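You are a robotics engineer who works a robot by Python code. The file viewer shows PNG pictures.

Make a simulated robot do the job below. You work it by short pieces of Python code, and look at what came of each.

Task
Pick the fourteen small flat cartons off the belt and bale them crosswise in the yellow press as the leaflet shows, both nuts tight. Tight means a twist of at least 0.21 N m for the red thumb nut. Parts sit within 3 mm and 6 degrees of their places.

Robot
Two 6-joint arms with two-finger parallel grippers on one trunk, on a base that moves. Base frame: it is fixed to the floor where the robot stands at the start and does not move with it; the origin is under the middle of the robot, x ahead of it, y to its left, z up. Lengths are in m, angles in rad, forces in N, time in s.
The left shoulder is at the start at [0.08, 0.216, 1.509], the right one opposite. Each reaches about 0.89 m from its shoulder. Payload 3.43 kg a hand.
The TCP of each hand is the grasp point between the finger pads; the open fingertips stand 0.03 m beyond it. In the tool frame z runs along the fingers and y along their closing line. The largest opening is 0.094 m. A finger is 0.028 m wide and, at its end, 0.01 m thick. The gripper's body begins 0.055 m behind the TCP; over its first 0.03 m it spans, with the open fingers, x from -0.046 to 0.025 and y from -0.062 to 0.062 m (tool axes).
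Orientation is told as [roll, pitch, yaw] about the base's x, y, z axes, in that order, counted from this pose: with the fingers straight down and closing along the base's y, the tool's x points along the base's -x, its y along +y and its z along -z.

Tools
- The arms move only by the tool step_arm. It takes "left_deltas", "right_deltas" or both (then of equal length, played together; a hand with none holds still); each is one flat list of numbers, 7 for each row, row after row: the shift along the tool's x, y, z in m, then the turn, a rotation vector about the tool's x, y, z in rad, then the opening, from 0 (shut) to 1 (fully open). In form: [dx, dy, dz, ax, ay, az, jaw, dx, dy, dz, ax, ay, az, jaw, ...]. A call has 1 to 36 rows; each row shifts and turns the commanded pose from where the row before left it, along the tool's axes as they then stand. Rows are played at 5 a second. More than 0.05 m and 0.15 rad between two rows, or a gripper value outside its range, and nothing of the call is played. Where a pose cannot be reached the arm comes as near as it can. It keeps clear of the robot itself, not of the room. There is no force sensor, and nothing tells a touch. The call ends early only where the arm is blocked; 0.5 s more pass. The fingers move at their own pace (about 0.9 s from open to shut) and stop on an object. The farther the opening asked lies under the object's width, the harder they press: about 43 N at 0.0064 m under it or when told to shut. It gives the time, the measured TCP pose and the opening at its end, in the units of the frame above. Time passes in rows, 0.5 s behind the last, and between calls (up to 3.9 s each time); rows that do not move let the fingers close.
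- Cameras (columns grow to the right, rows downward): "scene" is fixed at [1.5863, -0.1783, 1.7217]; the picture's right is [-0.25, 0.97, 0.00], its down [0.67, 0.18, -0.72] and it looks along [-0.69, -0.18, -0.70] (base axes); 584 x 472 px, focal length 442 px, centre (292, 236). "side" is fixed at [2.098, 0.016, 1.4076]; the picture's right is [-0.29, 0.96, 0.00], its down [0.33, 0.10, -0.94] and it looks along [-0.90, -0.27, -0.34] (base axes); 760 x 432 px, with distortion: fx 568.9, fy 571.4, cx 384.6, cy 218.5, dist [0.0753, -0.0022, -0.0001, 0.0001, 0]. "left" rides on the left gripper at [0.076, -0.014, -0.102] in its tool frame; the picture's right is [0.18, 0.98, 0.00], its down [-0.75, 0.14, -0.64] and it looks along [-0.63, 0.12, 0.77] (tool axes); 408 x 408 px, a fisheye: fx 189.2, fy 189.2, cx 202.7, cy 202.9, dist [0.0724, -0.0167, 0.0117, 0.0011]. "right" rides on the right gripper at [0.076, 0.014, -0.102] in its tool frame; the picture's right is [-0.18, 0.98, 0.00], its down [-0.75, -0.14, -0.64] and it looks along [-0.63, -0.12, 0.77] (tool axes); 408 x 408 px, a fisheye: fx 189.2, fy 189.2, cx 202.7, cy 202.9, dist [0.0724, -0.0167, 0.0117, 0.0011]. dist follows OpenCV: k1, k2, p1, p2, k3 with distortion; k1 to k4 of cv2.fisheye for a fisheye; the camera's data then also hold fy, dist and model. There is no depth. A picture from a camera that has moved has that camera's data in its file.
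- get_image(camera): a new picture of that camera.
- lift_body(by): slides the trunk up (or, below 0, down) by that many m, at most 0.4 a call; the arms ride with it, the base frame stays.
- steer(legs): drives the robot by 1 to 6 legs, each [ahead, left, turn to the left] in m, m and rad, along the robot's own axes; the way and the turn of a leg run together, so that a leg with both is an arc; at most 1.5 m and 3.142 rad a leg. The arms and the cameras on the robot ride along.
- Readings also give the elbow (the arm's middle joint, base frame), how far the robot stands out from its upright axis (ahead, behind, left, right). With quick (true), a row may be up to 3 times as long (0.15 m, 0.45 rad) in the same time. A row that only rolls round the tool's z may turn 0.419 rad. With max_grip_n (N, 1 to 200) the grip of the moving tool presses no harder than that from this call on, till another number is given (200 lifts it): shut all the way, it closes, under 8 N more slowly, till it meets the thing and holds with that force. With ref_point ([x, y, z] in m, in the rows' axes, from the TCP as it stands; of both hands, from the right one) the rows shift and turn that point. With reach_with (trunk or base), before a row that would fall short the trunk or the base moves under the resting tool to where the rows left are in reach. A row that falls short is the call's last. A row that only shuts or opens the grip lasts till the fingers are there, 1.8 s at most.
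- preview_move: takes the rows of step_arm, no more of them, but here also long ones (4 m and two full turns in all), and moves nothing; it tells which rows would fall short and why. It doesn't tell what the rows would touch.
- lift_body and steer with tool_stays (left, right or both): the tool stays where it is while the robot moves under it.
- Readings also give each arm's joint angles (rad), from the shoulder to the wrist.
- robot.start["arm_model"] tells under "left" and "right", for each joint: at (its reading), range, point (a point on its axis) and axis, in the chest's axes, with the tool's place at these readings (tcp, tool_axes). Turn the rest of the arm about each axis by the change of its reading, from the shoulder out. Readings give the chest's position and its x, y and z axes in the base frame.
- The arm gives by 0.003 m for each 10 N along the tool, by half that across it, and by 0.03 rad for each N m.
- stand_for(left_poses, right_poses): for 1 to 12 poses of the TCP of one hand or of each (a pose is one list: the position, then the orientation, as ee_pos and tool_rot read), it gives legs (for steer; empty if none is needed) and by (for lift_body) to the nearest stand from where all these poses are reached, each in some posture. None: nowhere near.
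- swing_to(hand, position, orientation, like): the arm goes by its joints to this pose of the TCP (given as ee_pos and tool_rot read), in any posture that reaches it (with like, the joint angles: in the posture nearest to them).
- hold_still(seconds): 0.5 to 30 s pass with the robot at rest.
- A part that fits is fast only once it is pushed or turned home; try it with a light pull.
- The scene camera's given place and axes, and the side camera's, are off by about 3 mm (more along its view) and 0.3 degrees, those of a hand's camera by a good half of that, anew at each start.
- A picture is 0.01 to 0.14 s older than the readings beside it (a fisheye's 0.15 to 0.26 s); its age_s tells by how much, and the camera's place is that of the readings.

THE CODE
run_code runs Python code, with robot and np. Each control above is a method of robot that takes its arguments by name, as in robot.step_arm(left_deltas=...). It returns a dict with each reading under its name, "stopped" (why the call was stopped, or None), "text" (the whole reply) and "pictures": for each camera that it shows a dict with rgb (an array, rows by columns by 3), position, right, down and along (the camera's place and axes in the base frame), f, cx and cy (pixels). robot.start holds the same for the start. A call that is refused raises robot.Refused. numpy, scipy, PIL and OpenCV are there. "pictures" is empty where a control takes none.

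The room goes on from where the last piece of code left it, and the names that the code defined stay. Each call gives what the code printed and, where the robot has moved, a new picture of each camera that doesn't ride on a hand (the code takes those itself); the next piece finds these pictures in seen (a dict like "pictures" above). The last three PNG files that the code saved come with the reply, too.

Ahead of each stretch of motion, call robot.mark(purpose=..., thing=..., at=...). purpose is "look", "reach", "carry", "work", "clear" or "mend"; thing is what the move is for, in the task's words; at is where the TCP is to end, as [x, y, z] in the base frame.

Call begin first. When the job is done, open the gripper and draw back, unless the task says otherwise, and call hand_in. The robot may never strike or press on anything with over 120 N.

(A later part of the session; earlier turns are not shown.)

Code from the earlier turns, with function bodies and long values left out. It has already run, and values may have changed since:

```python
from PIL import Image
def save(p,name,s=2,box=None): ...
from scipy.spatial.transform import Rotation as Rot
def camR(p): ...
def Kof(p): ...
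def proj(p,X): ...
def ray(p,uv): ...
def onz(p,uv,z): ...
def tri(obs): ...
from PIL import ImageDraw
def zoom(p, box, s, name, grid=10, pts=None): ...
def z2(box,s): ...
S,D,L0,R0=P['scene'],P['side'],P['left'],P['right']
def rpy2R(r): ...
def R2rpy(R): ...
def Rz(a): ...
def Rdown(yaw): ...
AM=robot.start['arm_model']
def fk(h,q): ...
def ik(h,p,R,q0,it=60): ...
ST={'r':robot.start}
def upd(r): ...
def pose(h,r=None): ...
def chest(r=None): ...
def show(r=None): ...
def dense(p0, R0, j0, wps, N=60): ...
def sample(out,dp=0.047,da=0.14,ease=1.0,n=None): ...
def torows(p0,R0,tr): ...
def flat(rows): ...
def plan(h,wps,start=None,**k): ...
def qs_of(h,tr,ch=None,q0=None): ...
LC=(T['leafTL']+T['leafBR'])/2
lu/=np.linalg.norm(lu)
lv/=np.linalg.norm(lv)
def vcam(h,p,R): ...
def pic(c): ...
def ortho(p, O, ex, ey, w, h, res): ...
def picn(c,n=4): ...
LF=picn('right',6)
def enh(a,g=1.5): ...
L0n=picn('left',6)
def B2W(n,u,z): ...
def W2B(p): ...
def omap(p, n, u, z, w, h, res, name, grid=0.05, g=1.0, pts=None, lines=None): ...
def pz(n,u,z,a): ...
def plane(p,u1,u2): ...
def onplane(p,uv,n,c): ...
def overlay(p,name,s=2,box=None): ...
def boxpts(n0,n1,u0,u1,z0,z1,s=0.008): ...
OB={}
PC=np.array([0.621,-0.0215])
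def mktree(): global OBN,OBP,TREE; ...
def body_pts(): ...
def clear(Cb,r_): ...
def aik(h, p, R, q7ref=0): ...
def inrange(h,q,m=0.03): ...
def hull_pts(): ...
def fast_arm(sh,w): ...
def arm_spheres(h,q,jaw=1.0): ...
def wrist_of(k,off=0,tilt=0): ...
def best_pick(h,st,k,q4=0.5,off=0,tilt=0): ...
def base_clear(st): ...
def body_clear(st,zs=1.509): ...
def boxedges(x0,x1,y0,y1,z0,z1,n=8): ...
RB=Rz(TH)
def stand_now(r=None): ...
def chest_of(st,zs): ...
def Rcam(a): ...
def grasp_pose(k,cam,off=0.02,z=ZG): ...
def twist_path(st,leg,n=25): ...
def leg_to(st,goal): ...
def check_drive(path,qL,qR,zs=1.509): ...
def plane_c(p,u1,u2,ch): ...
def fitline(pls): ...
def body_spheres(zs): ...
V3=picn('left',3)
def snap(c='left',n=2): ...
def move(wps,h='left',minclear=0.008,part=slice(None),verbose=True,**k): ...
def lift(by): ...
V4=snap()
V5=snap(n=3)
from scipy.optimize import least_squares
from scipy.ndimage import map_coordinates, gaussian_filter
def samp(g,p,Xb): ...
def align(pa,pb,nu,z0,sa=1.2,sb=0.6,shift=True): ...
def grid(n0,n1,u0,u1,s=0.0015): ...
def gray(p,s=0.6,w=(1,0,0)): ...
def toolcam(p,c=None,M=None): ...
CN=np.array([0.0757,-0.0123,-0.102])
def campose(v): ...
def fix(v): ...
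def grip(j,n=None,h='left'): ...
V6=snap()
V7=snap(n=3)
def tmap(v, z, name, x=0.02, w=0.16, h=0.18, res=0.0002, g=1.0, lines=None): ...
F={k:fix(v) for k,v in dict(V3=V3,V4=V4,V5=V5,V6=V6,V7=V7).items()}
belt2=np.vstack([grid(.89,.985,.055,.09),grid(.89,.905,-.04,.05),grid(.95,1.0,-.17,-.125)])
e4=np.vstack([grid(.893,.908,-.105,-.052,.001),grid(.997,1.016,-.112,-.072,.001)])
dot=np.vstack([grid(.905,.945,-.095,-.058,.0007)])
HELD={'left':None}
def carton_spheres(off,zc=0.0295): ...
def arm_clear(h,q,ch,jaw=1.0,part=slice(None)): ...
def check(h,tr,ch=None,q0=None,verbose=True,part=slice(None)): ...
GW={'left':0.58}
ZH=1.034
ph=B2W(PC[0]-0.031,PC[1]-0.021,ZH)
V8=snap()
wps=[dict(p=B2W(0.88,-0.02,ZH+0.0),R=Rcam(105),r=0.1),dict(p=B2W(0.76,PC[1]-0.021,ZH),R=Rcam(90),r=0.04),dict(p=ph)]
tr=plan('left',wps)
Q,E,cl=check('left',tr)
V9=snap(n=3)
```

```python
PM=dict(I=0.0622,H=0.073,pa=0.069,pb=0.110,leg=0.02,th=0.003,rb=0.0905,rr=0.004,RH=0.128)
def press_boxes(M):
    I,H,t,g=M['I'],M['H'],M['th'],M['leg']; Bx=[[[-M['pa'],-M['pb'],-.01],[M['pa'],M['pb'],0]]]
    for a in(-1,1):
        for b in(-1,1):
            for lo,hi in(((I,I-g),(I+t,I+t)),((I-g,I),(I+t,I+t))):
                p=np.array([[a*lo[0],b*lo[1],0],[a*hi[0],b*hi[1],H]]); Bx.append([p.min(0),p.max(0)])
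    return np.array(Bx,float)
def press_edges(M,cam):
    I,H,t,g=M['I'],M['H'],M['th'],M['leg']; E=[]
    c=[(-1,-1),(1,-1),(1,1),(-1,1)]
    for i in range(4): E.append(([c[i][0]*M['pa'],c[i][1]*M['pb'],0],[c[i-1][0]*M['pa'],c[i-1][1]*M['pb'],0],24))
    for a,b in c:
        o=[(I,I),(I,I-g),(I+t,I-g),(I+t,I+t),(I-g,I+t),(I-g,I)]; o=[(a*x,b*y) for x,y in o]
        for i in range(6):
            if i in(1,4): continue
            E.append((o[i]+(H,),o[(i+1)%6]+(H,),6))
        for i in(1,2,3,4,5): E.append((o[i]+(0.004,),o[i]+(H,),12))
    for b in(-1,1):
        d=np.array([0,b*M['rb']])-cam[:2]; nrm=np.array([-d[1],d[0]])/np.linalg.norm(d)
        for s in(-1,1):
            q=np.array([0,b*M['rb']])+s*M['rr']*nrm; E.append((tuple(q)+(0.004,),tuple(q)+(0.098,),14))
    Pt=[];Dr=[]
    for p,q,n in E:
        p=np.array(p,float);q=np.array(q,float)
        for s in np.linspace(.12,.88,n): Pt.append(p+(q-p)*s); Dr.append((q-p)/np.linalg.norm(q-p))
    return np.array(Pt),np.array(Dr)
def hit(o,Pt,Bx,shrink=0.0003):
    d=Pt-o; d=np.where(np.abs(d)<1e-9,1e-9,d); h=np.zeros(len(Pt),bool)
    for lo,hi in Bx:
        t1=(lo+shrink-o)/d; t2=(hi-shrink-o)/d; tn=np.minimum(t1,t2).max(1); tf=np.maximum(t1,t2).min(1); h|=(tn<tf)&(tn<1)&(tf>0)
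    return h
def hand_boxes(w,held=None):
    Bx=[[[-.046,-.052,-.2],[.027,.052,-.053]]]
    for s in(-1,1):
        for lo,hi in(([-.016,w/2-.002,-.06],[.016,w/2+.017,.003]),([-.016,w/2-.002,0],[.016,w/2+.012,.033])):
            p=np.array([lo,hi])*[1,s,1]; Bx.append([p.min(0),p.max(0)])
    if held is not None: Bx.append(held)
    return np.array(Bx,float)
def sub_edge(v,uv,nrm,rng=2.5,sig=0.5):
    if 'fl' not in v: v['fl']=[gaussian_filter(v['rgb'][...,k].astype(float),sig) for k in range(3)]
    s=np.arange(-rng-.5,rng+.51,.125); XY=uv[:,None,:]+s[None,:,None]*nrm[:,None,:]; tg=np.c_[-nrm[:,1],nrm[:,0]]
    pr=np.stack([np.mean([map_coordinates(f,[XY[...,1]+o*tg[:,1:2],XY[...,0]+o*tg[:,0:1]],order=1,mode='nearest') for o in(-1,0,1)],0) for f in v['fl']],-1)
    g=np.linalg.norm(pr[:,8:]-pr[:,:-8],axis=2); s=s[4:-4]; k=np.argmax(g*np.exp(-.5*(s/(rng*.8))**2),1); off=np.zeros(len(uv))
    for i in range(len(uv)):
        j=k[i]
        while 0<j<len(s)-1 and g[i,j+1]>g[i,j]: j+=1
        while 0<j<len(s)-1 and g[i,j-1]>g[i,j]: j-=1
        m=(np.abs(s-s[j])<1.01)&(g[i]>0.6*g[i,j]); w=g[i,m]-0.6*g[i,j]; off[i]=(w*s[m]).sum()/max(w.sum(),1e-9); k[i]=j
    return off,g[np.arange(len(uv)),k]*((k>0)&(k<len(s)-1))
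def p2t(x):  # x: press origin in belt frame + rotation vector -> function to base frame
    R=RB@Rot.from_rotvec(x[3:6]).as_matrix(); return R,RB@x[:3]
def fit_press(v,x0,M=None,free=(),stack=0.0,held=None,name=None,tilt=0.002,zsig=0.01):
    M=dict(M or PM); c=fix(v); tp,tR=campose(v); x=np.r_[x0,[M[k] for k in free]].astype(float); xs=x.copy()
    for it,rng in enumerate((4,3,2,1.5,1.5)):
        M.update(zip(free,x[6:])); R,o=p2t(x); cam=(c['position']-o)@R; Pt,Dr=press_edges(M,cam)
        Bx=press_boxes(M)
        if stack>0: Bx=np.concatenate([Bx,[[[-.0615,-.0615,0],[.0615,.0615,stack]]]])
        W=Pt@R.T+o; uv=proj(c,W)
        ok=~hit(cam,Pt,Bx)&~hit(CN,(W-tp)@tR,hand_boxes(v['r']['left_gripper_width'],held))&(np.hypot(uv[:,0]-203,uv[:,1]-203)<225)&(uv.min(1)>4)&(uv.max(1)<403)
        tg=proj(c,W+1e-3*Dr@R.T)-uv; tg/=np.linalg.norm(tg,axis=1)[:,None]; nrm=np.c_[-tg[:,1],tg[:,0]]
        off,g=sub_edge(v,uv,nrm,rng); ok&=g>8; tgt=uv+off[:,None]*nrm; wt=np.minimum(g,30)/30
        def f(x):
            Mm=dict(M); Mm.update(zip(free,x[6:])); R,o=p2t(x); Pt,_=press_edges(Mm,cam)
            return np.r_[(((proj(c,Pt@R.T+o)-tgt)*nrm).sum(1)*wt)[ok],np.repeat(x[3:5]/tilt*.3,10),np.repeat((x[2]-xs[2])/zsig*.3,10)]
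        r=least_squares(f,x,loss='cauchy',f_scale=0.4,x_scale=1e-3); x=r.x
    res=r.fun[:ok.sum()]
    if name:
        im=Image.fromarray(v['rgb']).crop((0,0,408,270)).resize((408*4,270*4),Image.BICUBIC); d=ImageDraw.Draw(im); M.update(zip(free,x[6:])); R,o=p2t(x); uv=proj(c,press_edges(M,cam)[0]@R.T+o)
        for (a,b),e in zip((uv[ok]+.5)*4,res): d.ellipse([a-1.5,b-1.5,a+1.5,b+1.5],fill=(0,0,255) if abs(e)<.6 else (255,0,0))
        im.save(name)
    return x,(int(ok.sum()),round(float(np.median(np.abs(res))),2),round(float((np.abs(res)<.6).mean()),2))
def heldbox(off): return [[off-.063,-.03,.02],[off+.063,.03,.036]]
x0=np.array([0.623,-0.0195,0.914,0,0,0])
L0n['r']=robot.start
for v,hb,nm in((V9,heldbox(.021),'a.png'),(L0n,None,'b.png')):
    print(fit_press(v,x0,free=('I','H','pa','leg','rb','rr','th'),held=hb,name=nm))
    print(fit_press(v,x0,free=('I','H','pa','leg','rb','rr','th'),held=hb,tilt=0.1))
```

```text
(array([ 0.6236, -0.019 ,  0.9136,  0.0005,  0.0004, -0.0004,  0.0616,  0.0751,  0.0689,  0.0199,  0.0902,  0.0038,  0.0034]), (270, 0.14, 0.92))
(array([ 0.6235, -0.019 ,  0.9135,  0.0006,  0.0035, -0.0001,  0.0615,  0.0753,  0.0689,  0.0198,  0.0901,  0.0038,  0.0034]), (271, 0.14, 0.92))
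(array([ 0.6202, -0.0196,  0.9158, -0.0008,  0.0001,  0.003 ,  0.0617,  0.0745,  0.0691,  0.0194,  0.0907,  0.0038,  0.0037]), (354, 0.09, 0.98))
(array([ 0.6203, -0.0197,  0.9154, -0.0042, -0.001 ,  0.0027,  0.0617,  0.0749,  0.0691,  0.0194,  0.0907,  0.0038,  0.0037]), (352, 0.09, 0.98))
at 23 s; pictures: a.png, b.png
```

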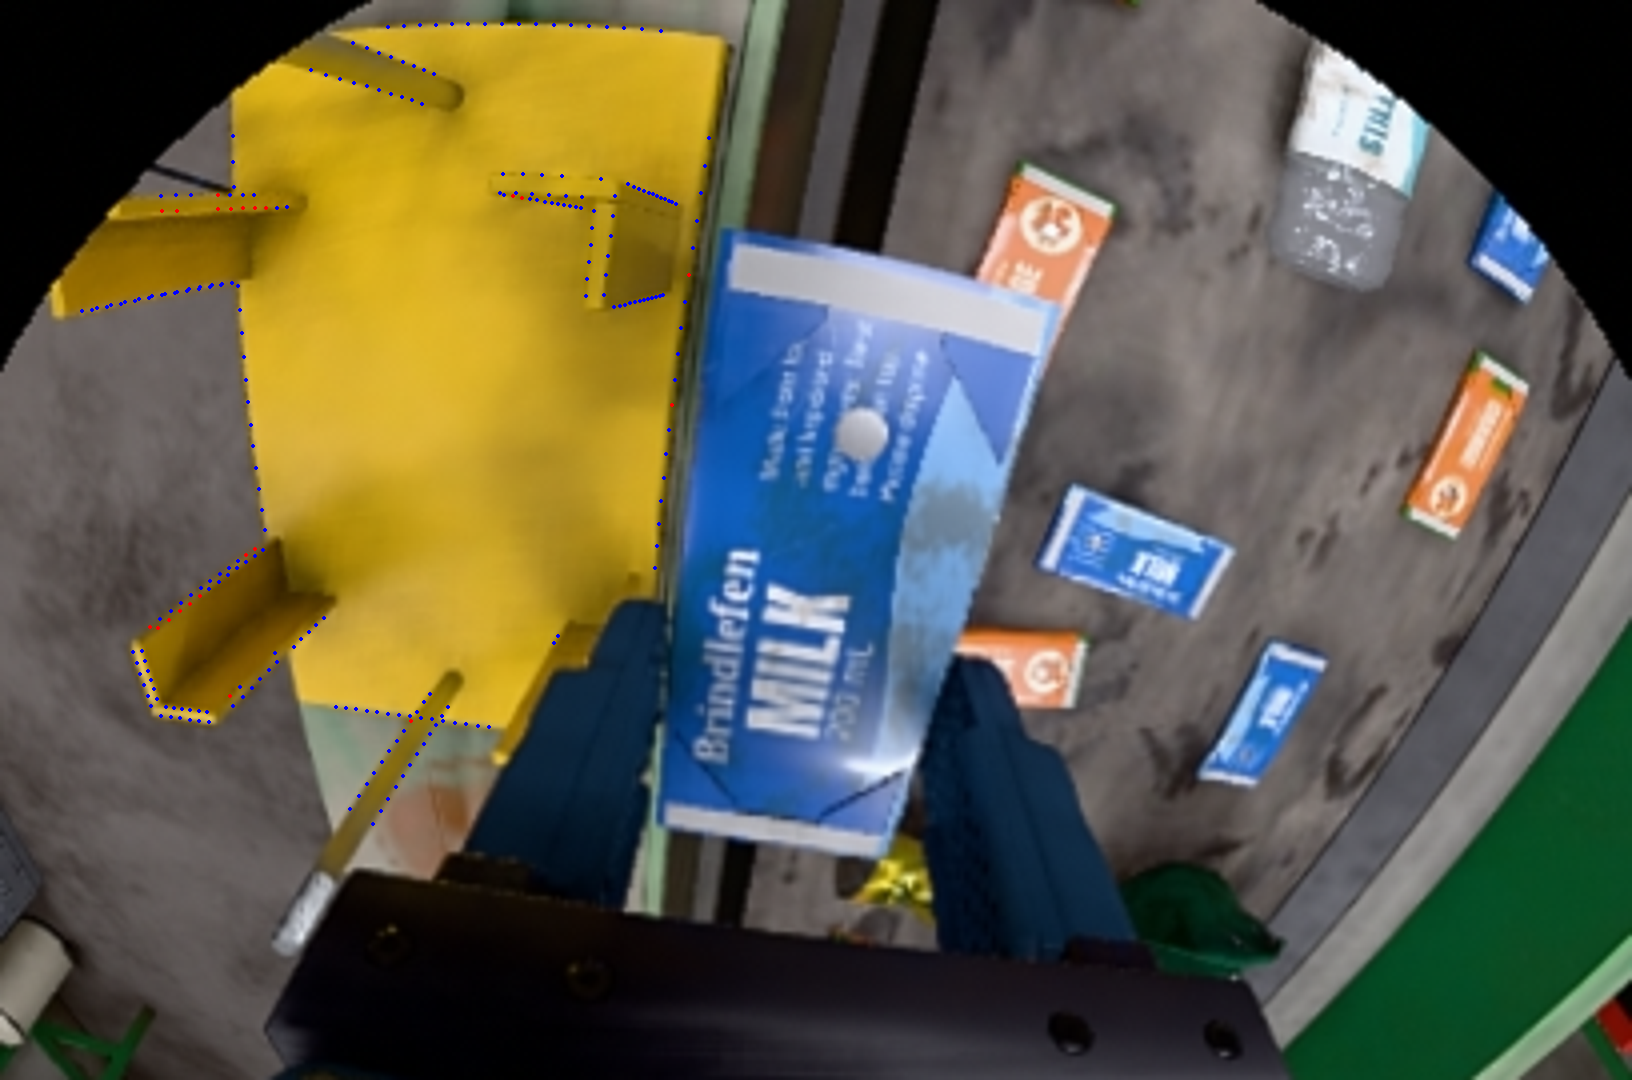

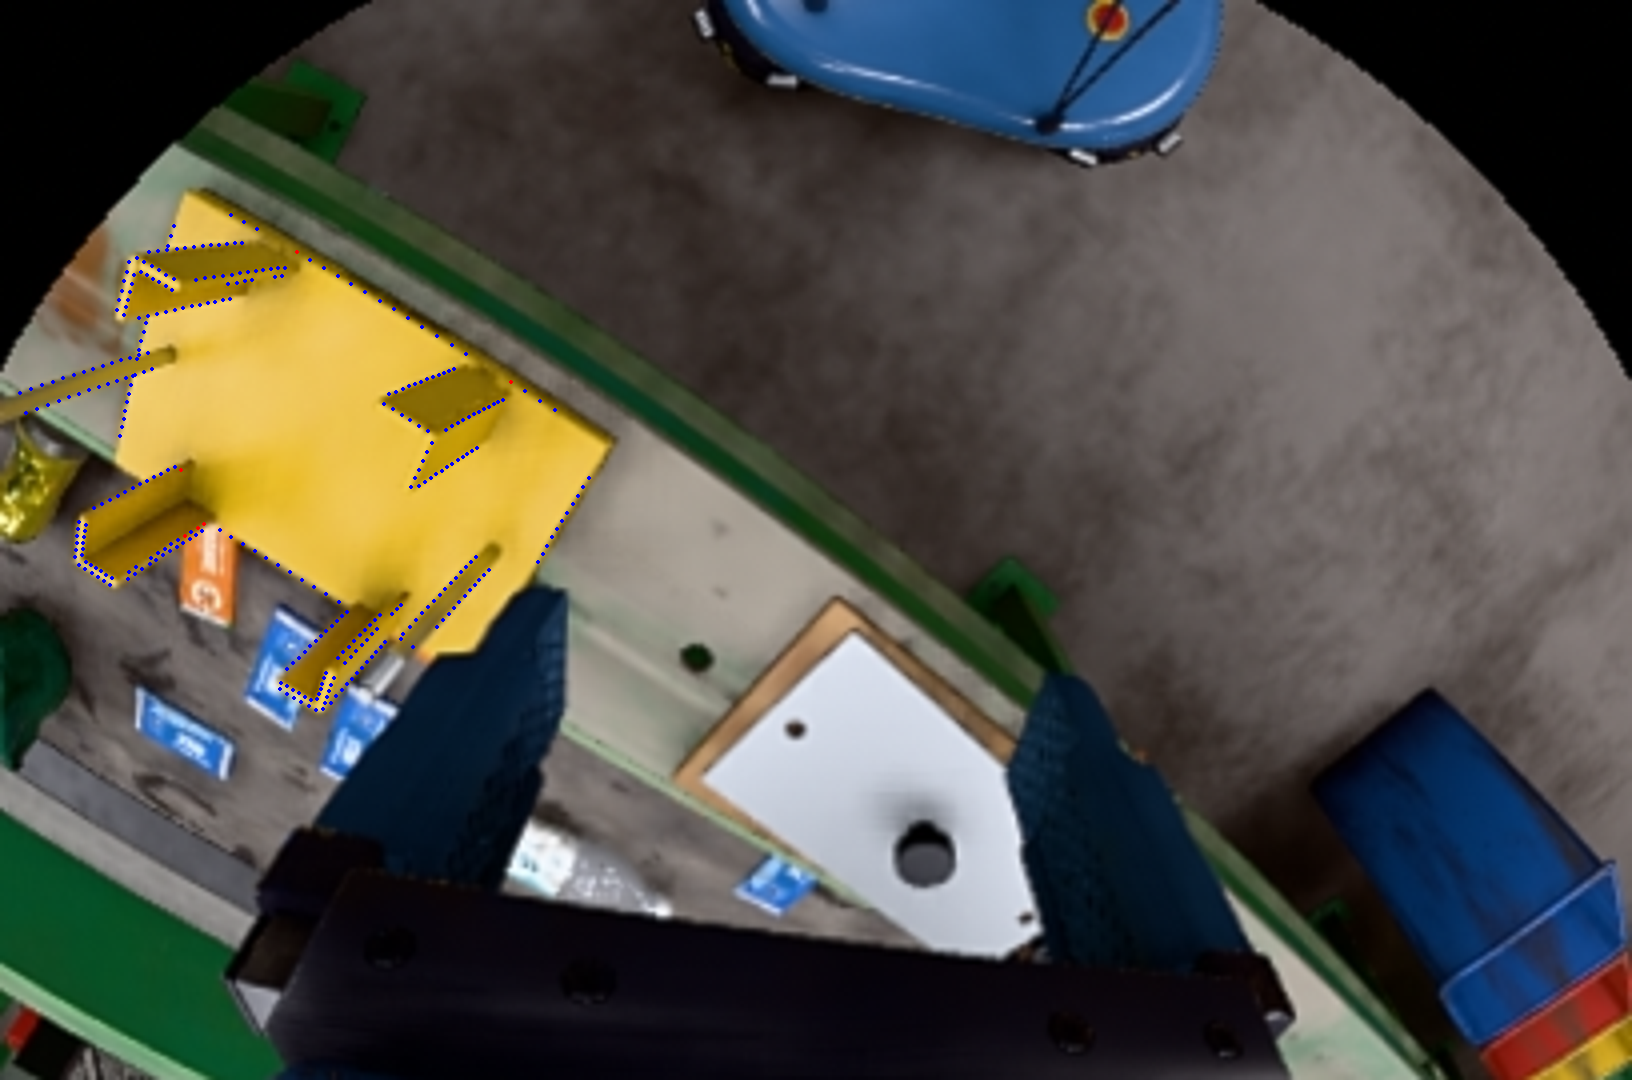

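```python
def leaf_img(p,cx,cy,w,h,res): return ortho(p,LC+cy*lv-cx*lu,-lu,lv,w,h,res)
# panel 7 in first right picture and panel 3, 7, 8 in the close one
o=Image.new('RGB',(1600,1600))
for i,(p,cx,cy) in enumerate([(R0,-0.077,-0.025),(LF,-0.078,-0.02),(LF,0.001,-0.02),(LF,0.001,0.067)]):
    o.paste(Image.fromarray(enh(leaf_img(p,cx,cy,0.08,0.08,0.0001),1.4)),((i%2)*800,(i//2)*800))
o.save('a.png')
```

```text
at 23 s; pictures: a.png
```

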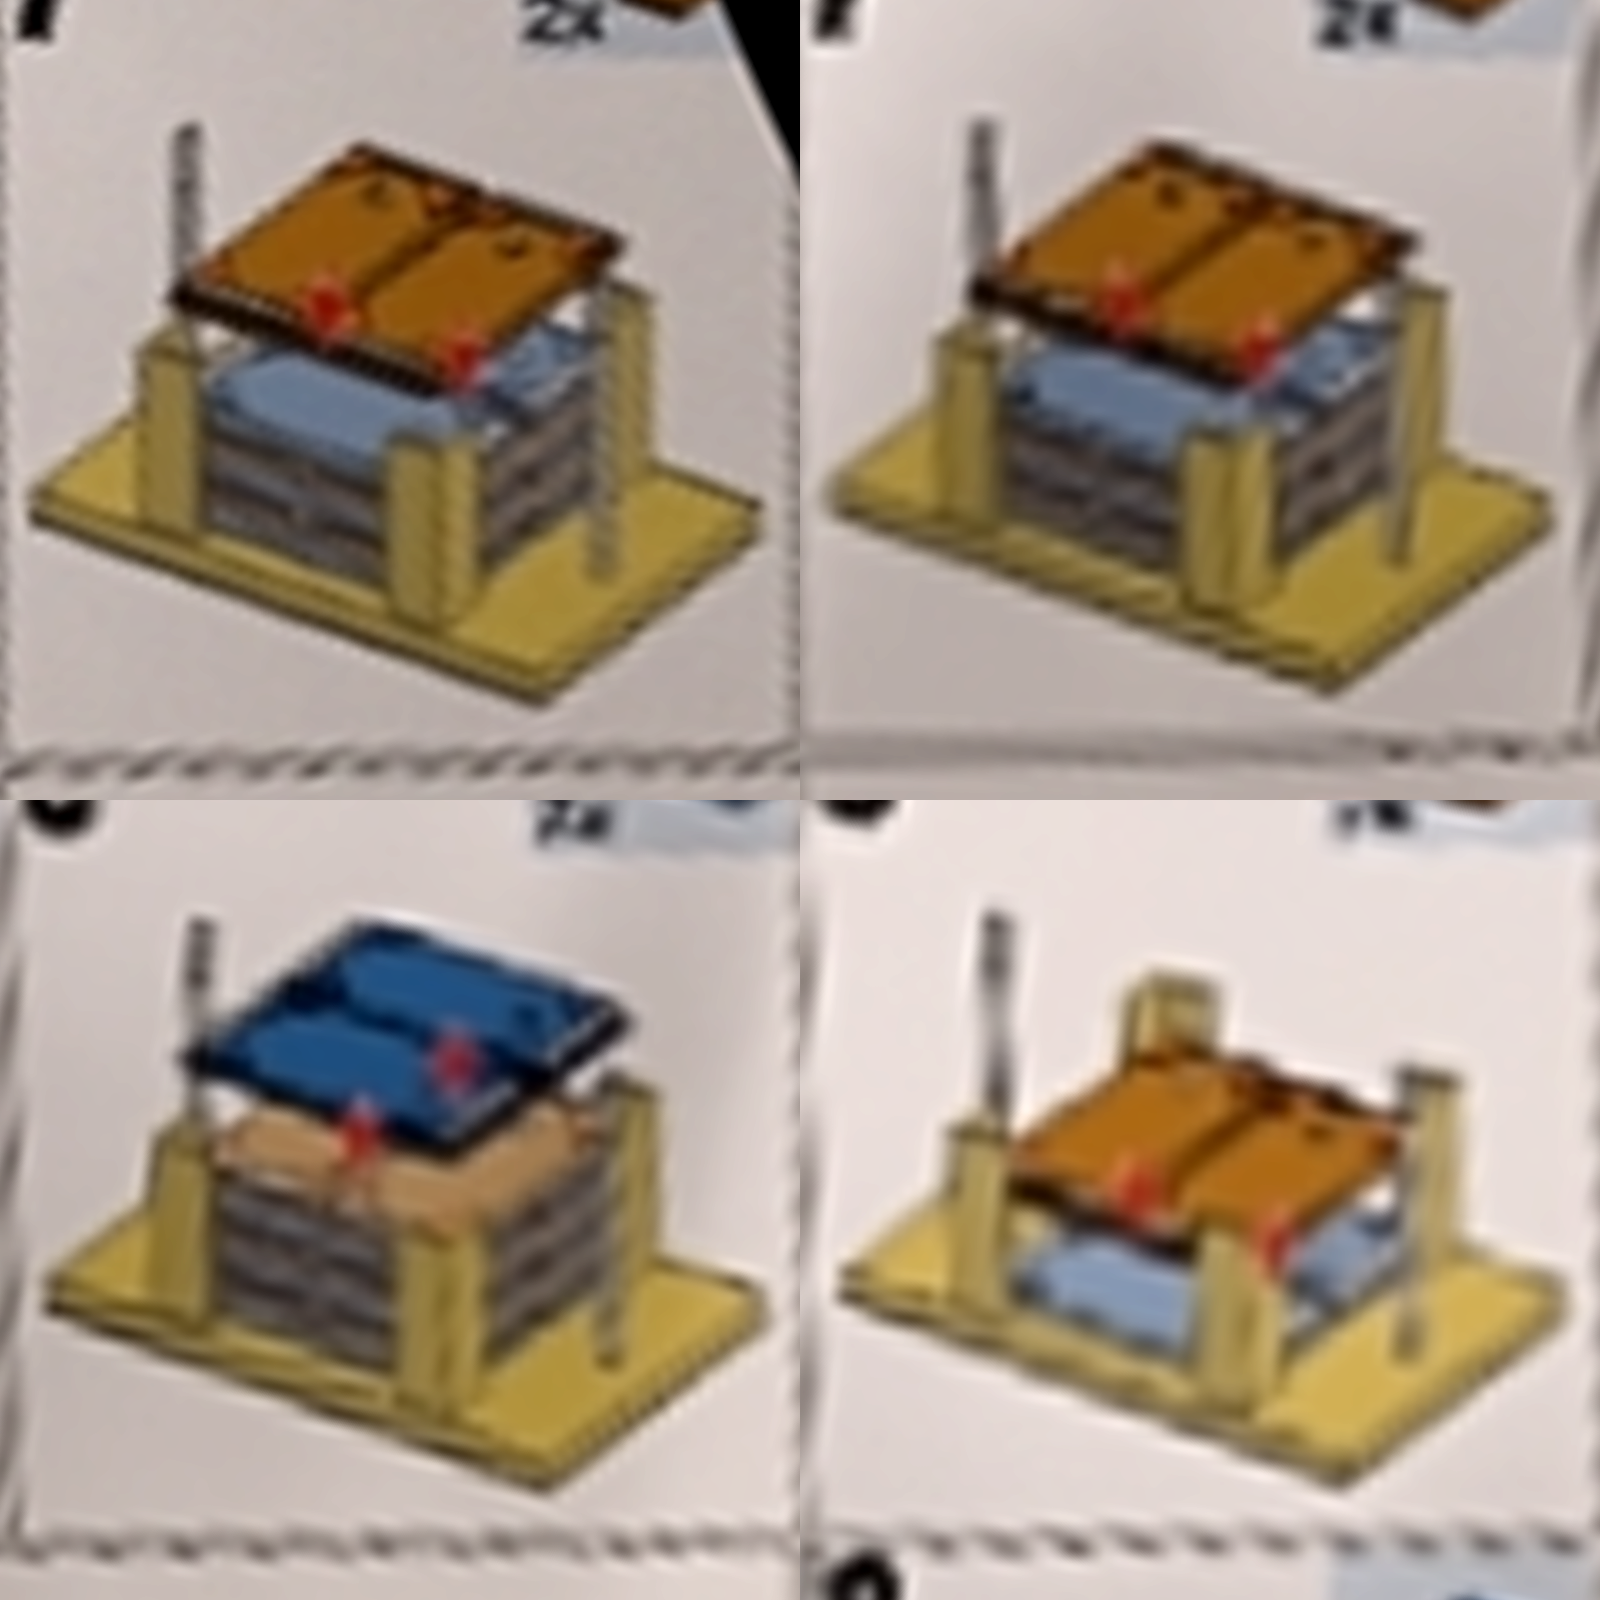

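```python
PM=dict(I=0.0626,H=0.076,pa=0.070,pb=0.1115,leg=0.020,th=0.0034,rb=0.0917,rr=0.0038,RH=0.13)
xp,q=fit_press(V9,np.array([0.622,-0.0195,0.9105,0,0,0]),held=heldbox(.021)); print(xp,q)
PC=xp[:2].copy(); ZP=xp[2]
def rebuild():
    OB['rods']=np.vstack([boxpts(PC[0]-.003,PC[0]+.003,PC[1]+s*.092-.003,PC[1]+s*.092+.003,ZP,1.044,.004) for s in(-1,1)])
    OB['posts']=np.vstack([boxpts(PC[0]+lo[0],PC[0]+hi[0],PC[1]+lo[1],PC[1]+hi[1],ZP,ZP+hi[2]+.001,.004) for lo,hi in press_boxes(PM)[1:]]); mktree()
rebuild()
move([dict(p=B2W(PC[0]-0.030,PC[1]-0.0205,1.03),R=Rcam(90),v=0.8)],minclear=0.004); pic('left'); V10=snap(n=3)
x10,q=fit_press(V10,xp,held=heldbox(.021),name='a.png'); print(x10,q); print(W2B(campose(V10)[0]))
tmap(V10,0.025,'b.png')
```

```text
[ 0.622  -0.0199  0.9104  0.0009  0.     -0.0005] (270, 0.16, 0.93)
left rows 5 ikerr 0.0000 clear 0.009 ('posts', 60) row 4 margins [1.41 0.93 9.   0.38 2.86 0.03 2.59] maxdq [0.13 0.04 0.   0.03 0.   0.   0.13] qend [-0.45 -0.22  0.    2.18 -0.   -1.97  0.03]
  at [ 0.5919 -0.0394  1.0299] err mm [-0.1  1.  -0.1] rot mrad [-4.  3. -1.] w 0.0541 zs 1.5089 t 25.0
[ 0.6209 -0.0205  0.9126  0.0008  0.0007  0.0001] (168, 0.2, 0.92)
[ 0.593  -0.0391  1.0303]
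at 25 s; pictures: scene, side, a.png, b.png
```

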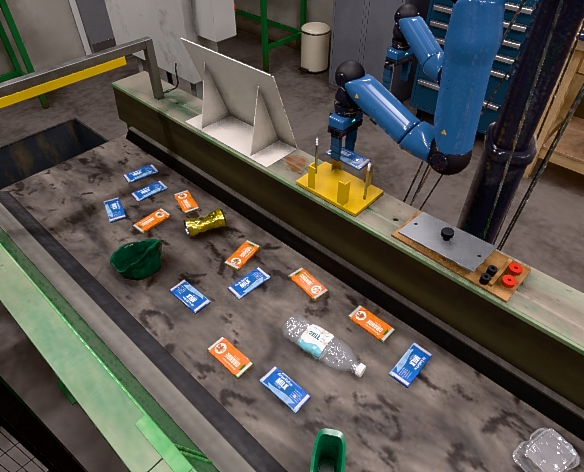

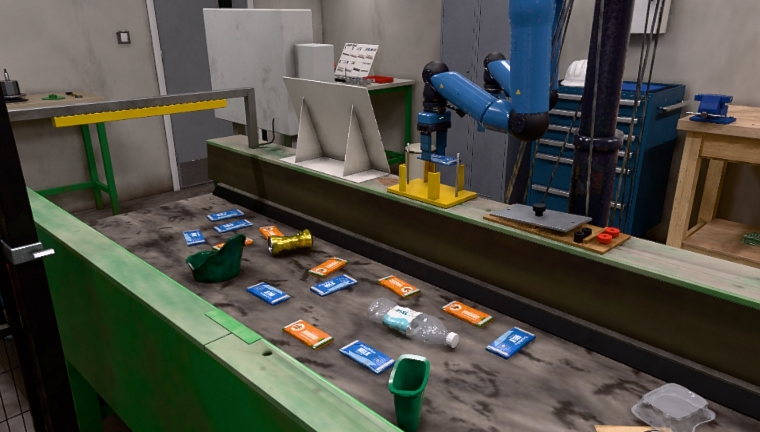

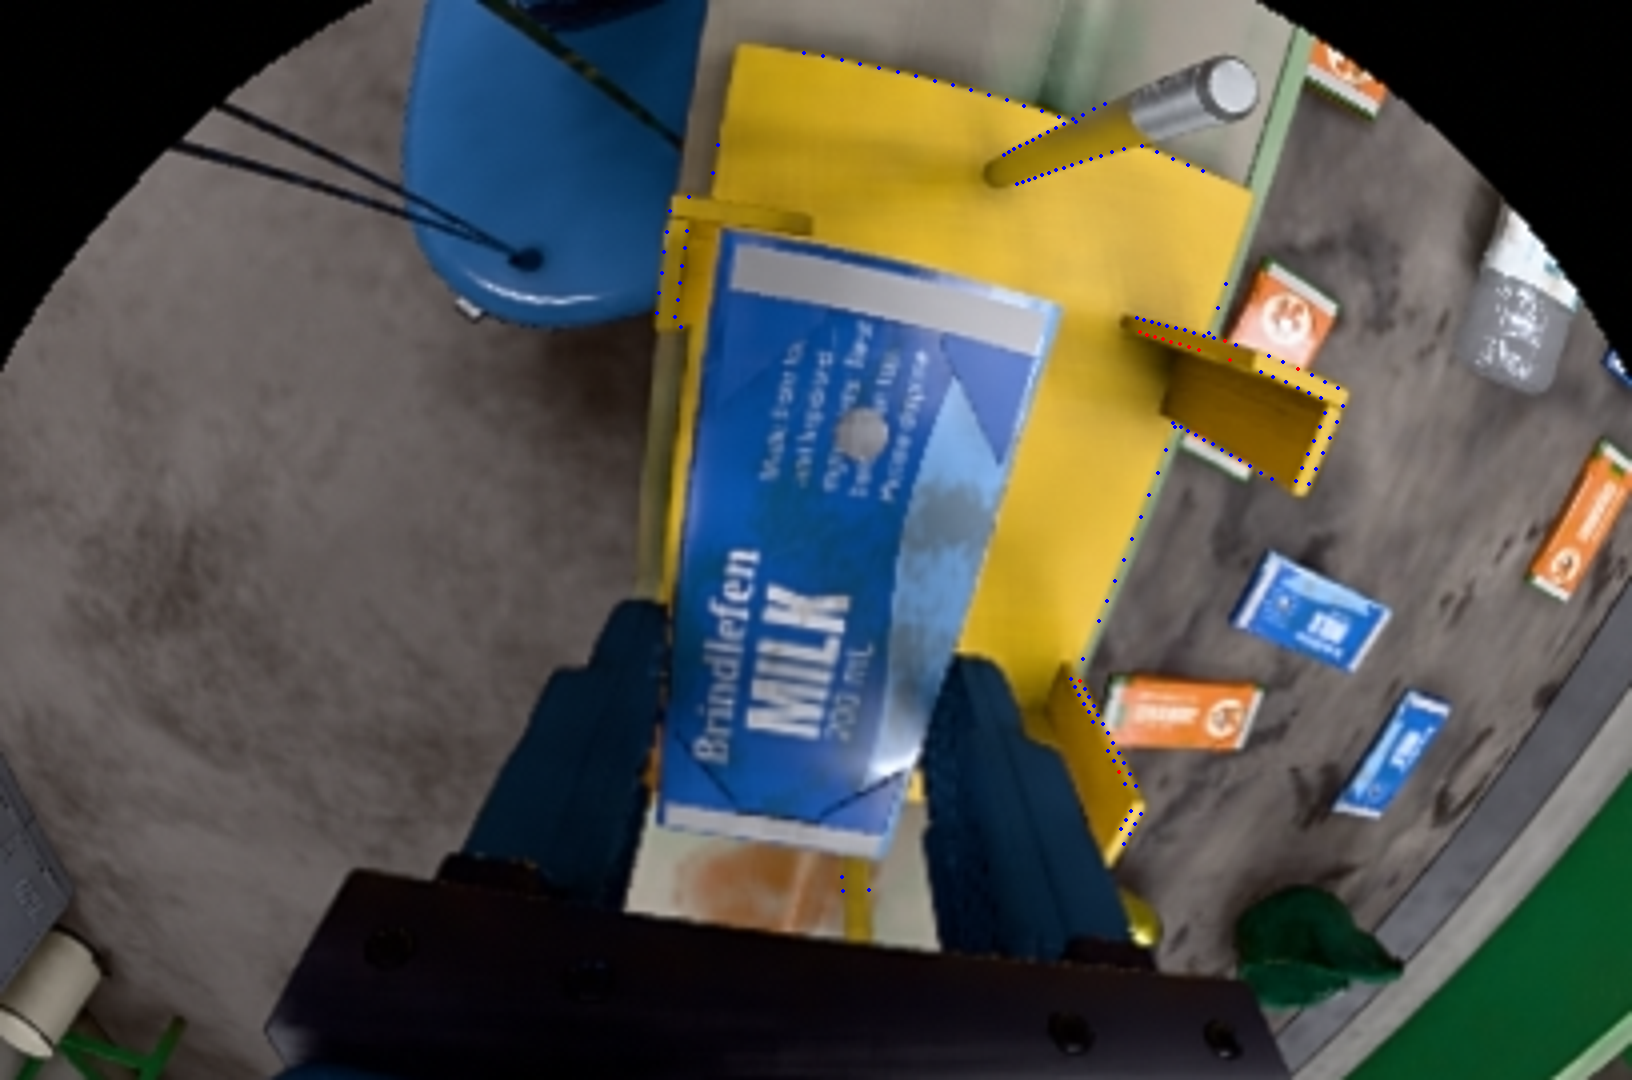

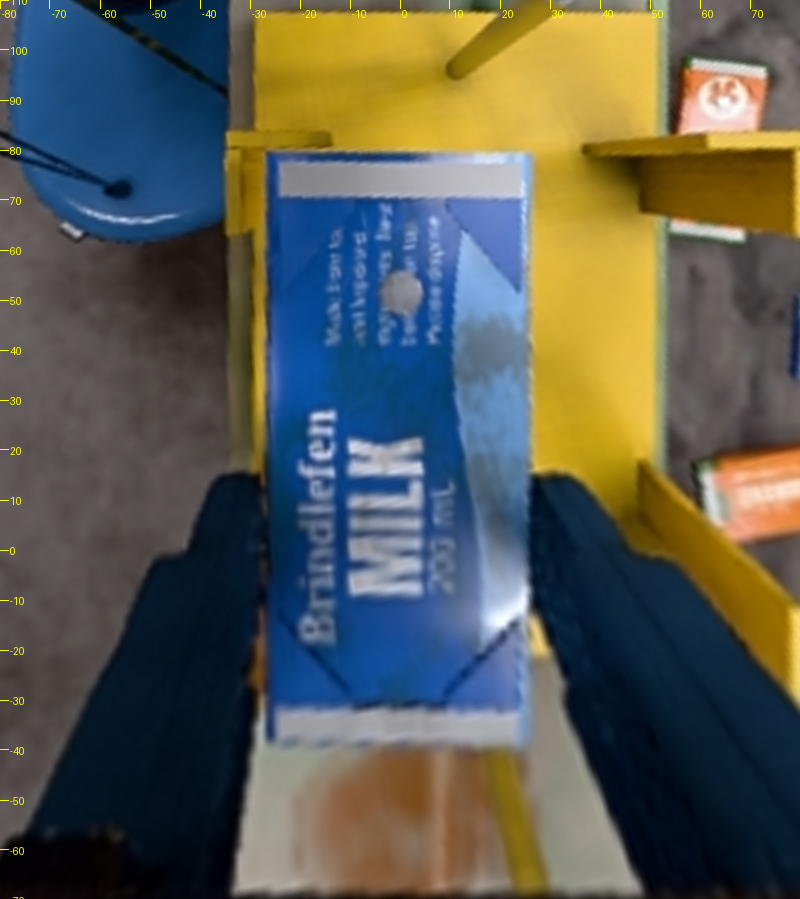

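```python
def rel_target(v,pt,Rt):
    # pt,Rt are in the frame of the view's camera data; return the same move as a target for the arm's readings
    pc,Rc=campose(v); pm,Rm=pose('left'); pr,Rr=pose('left',v['r']); assert np.linalg.norm(pm-pr)<0.003
    Rmid=Rc@Rot.from_rotvec(0.5*Rot.from_matrix(Rc.T@Rm).as_rotvec()).as_matrix()
    return pm+Rm@Rmid.T@(pt-pc), Rm@Rmid.T@Rt
OFF=0.0196
pt,Rt=rel_target(V10,B2W(x10[0]-0.030,x10[1]-OFF,0.9462),Rcam(90+np.degrees(x10[5])))
pm,_=pose('left'); print(W2B(pt-pm))
move([dict(p=[pt[0],pt[1],pm[2]-0.012],R=Rt,r=0.004,v=0.35),dict(p=pt+[0,0,0.012],v=0.6,r=0.005),dict(p=pt,v=0.25)],minclear=-0.003); pic('left'); V11=snap(n=3)
x11,q=fit_press(V11,x10,held=heldbox(.02),name='a.png'); print(x11,q); print(W2B(campose(V11)[0]))
tmap(V11,0.025,'b.png')
```

```text
[-0.0022 -0.001  -0.0841]
left rows 5 ikerr 0.0001 clear 0.002 ('posts', 60) row 3 margins [1.41 0.9  9.   0.4  2.86 0.07 2.96] maxdq [0.   0.01 0.   0.08 0.   0.09 0.  ] qend [-0.46 -0.25  0.    1.95  0.   -1.69  0.04]
  at [ 0.5886 -0.0396  0.948 ] err mm [-1.1  0.8  2.2] rot mrad [ 4. -4.  2.] w 0.0541 zs 1.5083 t 26.3
[ 0.621  -0.02    0.9128  0.0038 -0.0005  0.0025] (142, 0.19, 0.85)
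[ 0.5907 -0.0389  0.9487]
at 26 s; pictures: scene, side, a.png, b.png
```

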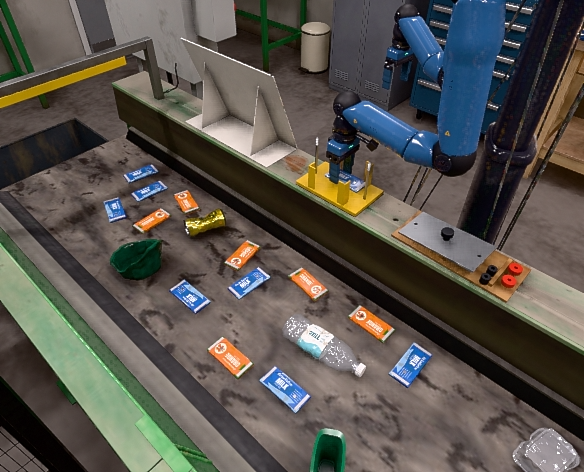

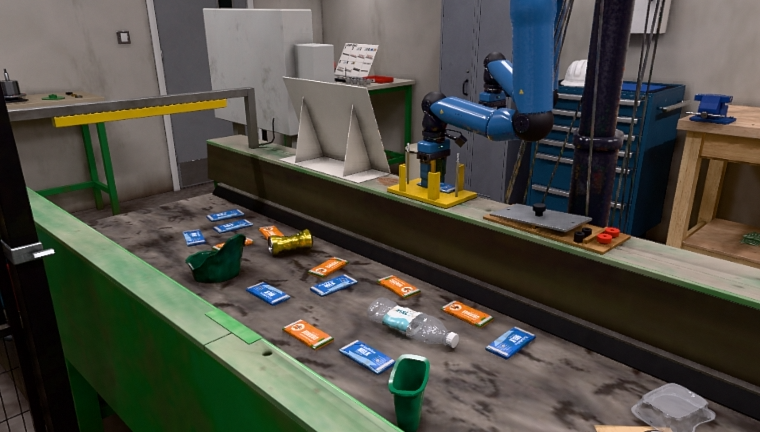

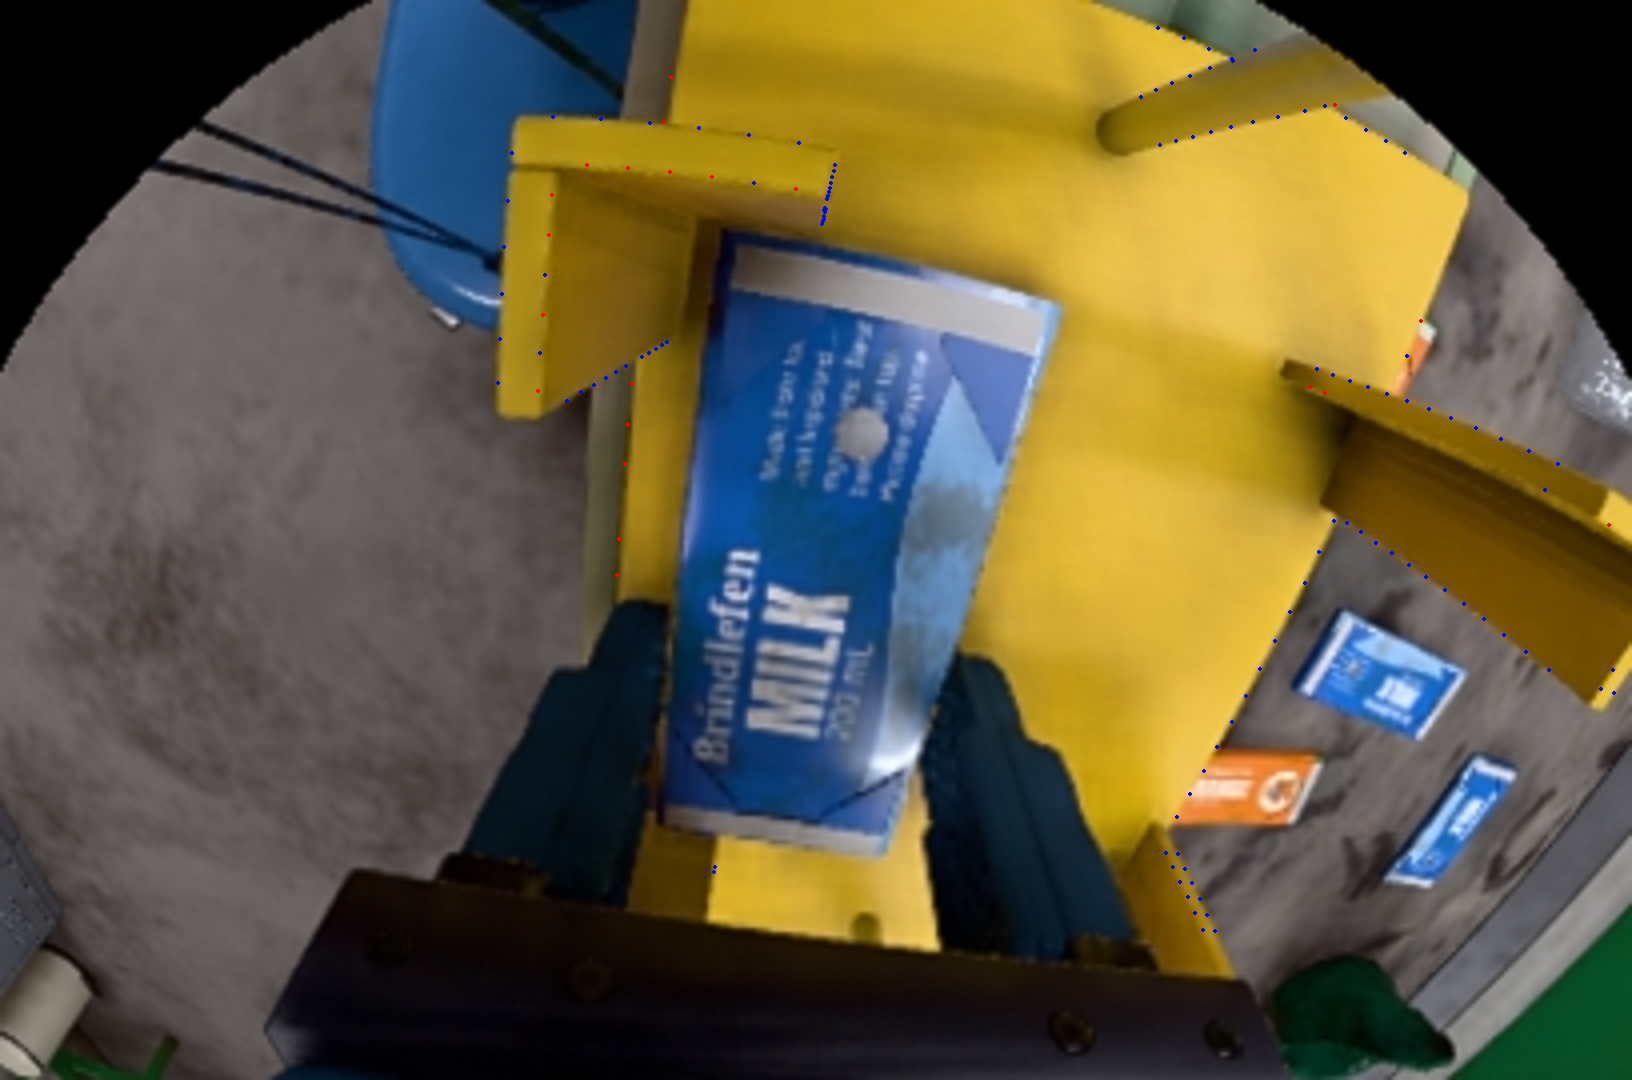

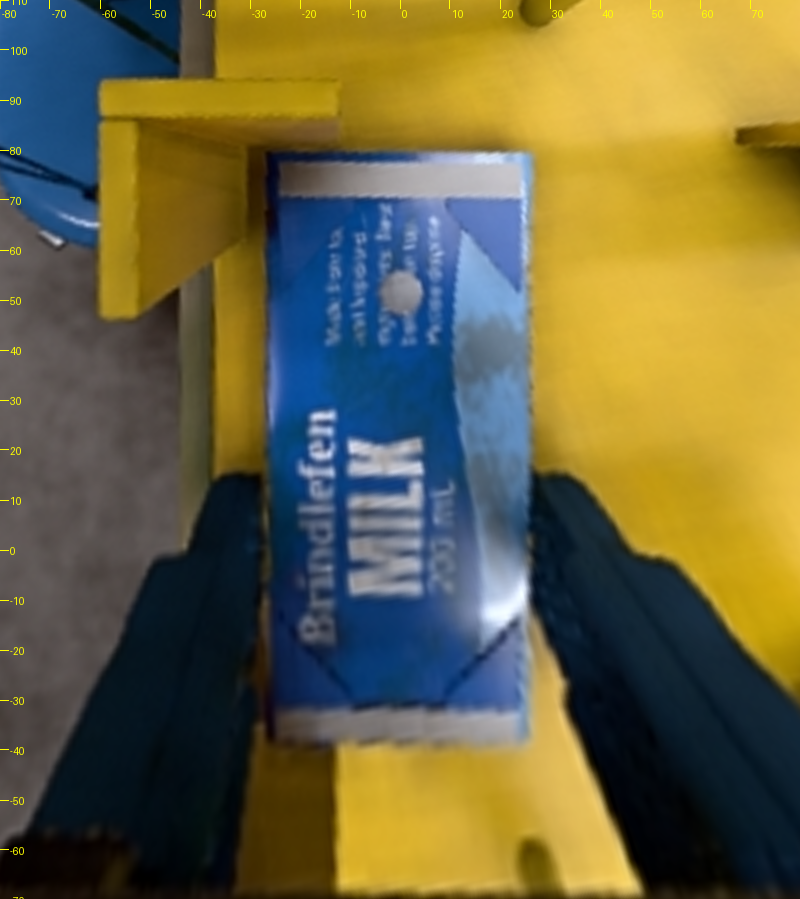

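```python
SX0,SX1,SY=0.0508,0.0581,0.0243
def strip_edges():
    Pt=[];Dr=[]
    for s in(-1,1):
        for x in(SX0,SX1):
            for y in np.linspace(-.021,.021,12): Pt.append([s*x,y,0]); Dr.append([0,1,0])
        for y in(-SY,SY):
            for x in np.linspace(SX0+.002,SX1-.002,4): Pt.append([s*x,y,0]); Dr.append([1,0,0])
    return np.array(Pt),np.array(Dr,float)
def fit_carton(v,g,zsig=0.003,held=None,boxes=None,name=None,search=0.008,hand=True,pitch=False):
    # g: n,u,z(top),angle(rad) in the belt frame
    c=fix(v) if hand else v; Pt,Dr=strip_edges(); x=np.r_[g,0.].astype(float)
    if 'wh' not in v: v['wh']=gaussian_filter(v['rgb'].min(2).astype(float),0.5)
    Wd=lambda x,P_:(P_@(Rz(x[3])@Rot.from_rotvec([0,x[4],0]).as_matrix()).T+x[:3])@RB.T
    def vis(W):
        uv=proj(c,W); ok=(uv.min(1)>3)&(uv[:,0]<v['rgb'].shape[1]-4)&(uv[:,1]<v['rgb'].shape[0]-4)
        if hand:
            tp,tR=campose(v); ok&=~hit(CN,(W-tp)@tR,hand_boxes(v['r']['left_gripper_width'],held))&(np.hypot(uv[:,0]-203,uv[:,1]-203)<226)
        if boxes is not None: ok&=~hit(W2B(c['position']),W2B(W),boxes,-0.0005)
        return ok
    if search:
        ins=np.array([[s*.0545,y,0] for s in(-1,1) for y in np.linspace(-.022,.022,9)]); outs=np.array([[s*xx,y,0] for s in(-1,1) for xx in(.047,.0615) for y in np.linspace(-.022,.022,5)]+[[s*.0545,y,0] for s in(-1,1) for y in(-.029,.029)]*2)
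        oi,oo=vis(Wd(x,ins)),vis(Wd(x,outs)); best=None
        for da in np.radians([-3,-1.5,0,1.5,3]):
            for dn in np.arange(-search,search+1e-6,.001):
                for du in np.arange(-search,search+1e-6,.001):
                    xx=x+[dn,du,0,da,0]; uv=proj(c,Wd(xx,np.vstack([ins[oi],outs[oo]]))); a=map_coordinates(v['wh'],[uv[:,1],uv[:,0]],order=1); sc=a[:oi.sum()].mean()-a[oi.sum():].mean()
                    if best is None or sc>best[0]: best=(sc,xx)
        x=best[1]
    vv={'rgb':np.dstack([v['rgb'].min(2)]*3)}
    for rng in(2.5,1.5,1.2):
        W=Wd(x,Pt); uv=proj(c,W); tg=proj(c,Wd(x,Pt+1e-3*Dr))-uv; tg/=np.linalg.norm(tg,axis=1)[:,None]; nrm=np.c_[-tg[:,1],tg[:,0]]
        off,gr=sub_edge(vv,uv,nrm,rng); ok=vis(W)&(gr>20); tgt=uv+off[:,None]*nrm
        r=least_squares(lambda x:np.r_[((proj(c,Wd(x,Pt))-tgt)*nrm).sum(1)[ok],np.repeat((x[2]-g[2])/zsig*.1,4),x[4]*(10 if pitch else 1e4)],x,loss='cauchy',f_scale=0.4,x_scale=[1e-3,1e-3,1e-3,1e-2,1e-2]); x=r.x
    res=r.fun[:ok.sum()]
    return x,(int(ok[:32].sum()),int(ok[32:].sum()),round(float(np.median(np.abs(res))),2))
def in_hand(v,off=0.02,z=0.025,**k):
    tp,tR=campose(v); b=W2B(tp+tR@[off,0,z]); d=W2B(tR[:,0]); x,q=fit_carton(v,np.r_[b,np.arctan2(d[1],d[0])],zsig=0.02,search=0.005,**k)
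    return tR.T@(RB@x[:3]-tp),float(np.degrees(x[3]-np.arctan2(d[1],d[0]))),float(np.degrees(x[4])),q
for v in(V7,V8,V9,V10,V11): print(in_hand(v))
for v in(V3,V4,V5,V6,V7,V8): print('B4',fit_carton(v,[0.95,-0.081,0.709,np.radians(-3)],zsig=0.02))
robot.mark(purpose='clear',thing='first blue carton',at=[float(x) for x in pose('left')[0]+[0,0,0.085]])
grip(0.70); HELD['left']=None; GW['left']=0; pic('left'); V12=snap(n=2)
x12,q=fit_press(V12,x11,held=heldbox(.02)); xc,qc=fit_carton(V12,[x12[0]-.03,x12[1],x12[2]+.011,np.pi/2],zsig=0.02,search=0.003); print(x12,q,'carton',(xc[:3]-x12[:3])*1e3,np.degrees(xc[3]-x12[5]),qc,W2B(campose(V12)[0]))
```

```text
(array([ 0.0196, -0.0002,  0.0247]), -0.41015554709863744, -1.7365652125252443e-05, (29, 31, 0.17))
(array([ 0.0196, -0.0002,  0.0244]), -0.424312419695234, -3.111653090866853e-06, (29, 32, 0.18))
(array([ 0.0197, -0.0004,  0.0242]), -0.22965117695915951, -2.6819817588700448e-05, (32, 27, 0.18))
(array([ 0.0196, -0.0002,  0.0242]), -0.3652050474543711, -5.204436770954757e-06, (30, 29, 0.17))
(array([ 0.0196, -0.0002,  0.0244]), -0.48848241983076024, -1.1148432639576827e-05, (25, 30, 0.17))
B4 (array([ 0.9506, -0.0803,  0.7086, -0.0672,  0.    ]), (28, 28, 0.08))
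B4 (array([ 0.9509, -0.0793,  0.7078, -0.0665,  0.    ]), (27, 28, 0.09))
B4 (array([ 0.9509, -0.0804,  0.7098, -0.0698,  0.    ]), (32, 27, 0.18))
B4 (array([ 0.9513, -0.0778,  0.7091, -0.0734,  0.    ]), (21, 27, 0.25))
B4 (array([ 0.951 , -0.0794,  0.7092, -0.0702,  0.    ]), (20, 32, 0.23))
B4 (array([ 0.9515, -0.0794,  0.7103, -0.0651,  0.    ]), (29, 28, 0.15))
  grip 0.0652 [ 0.5897 -0.0412  0.9467] None t 27.2
[ 0.6206 -0.0199  0.9145  0.0008  0.0001  0.0022] (148, 0.16, 0.91) carton [-27.5912   0.6313  10.9131] 89.9790686711105 (25, 24, 0.22) [ 0.5901 -0.039   0.9482]
at 27 s; pictures: scene, side
```

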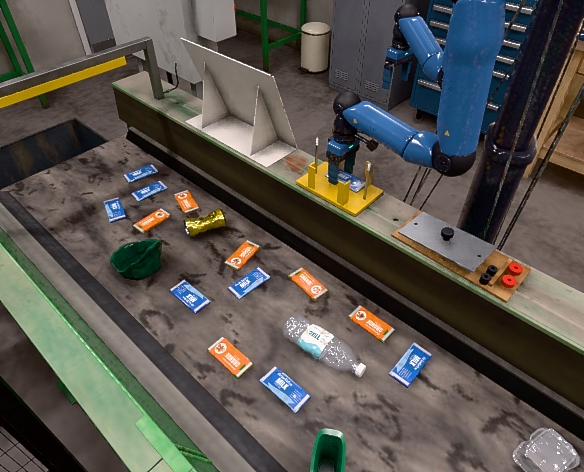

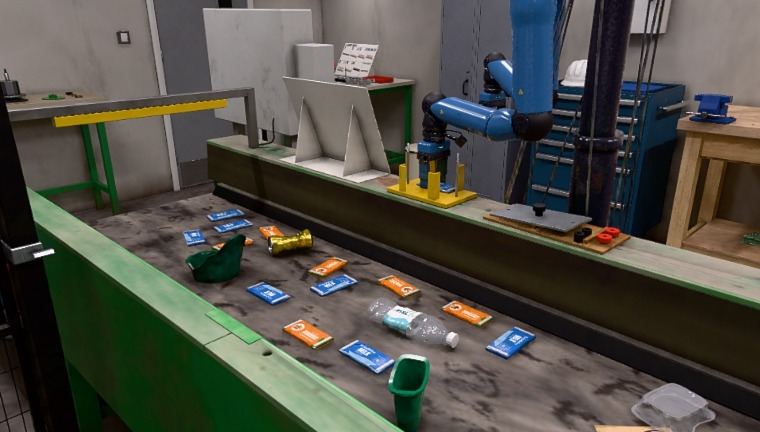

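```python
o=Image.new('RGB',(1600,900)); o.paste(tmap(V11,0.0245,None),(0,0)); o.paste(tmap(V12,0.0228,None),(800,0)); o.save('a.png')
V13=snap(n=2); print(in_hand(V12),in_hand(V13)); x13,q=fit_press(V13,x12,held=heldbox(.02),name='b.png'); print(x13,q,W2B(campose(V13)[0]))
```

```text
(array([0.0197, 0.0001, 0.0228]), -0.6602455386201788, 4.6442216229142054e-06, (26, 25, 0.22)) (array([0.0197, 0.0001, 0.0228]), -0.630867514812995, 4.964805072893307e-06, (27, 25, 0.22))
[ 0.6206 -0.0199  0.9145  0.0009  0.0001  0.0022] (146, 0.15, 0.9) [ 0.5901 -0.039   0.9482]
at 27 s; pictures: a.png, b.png
```

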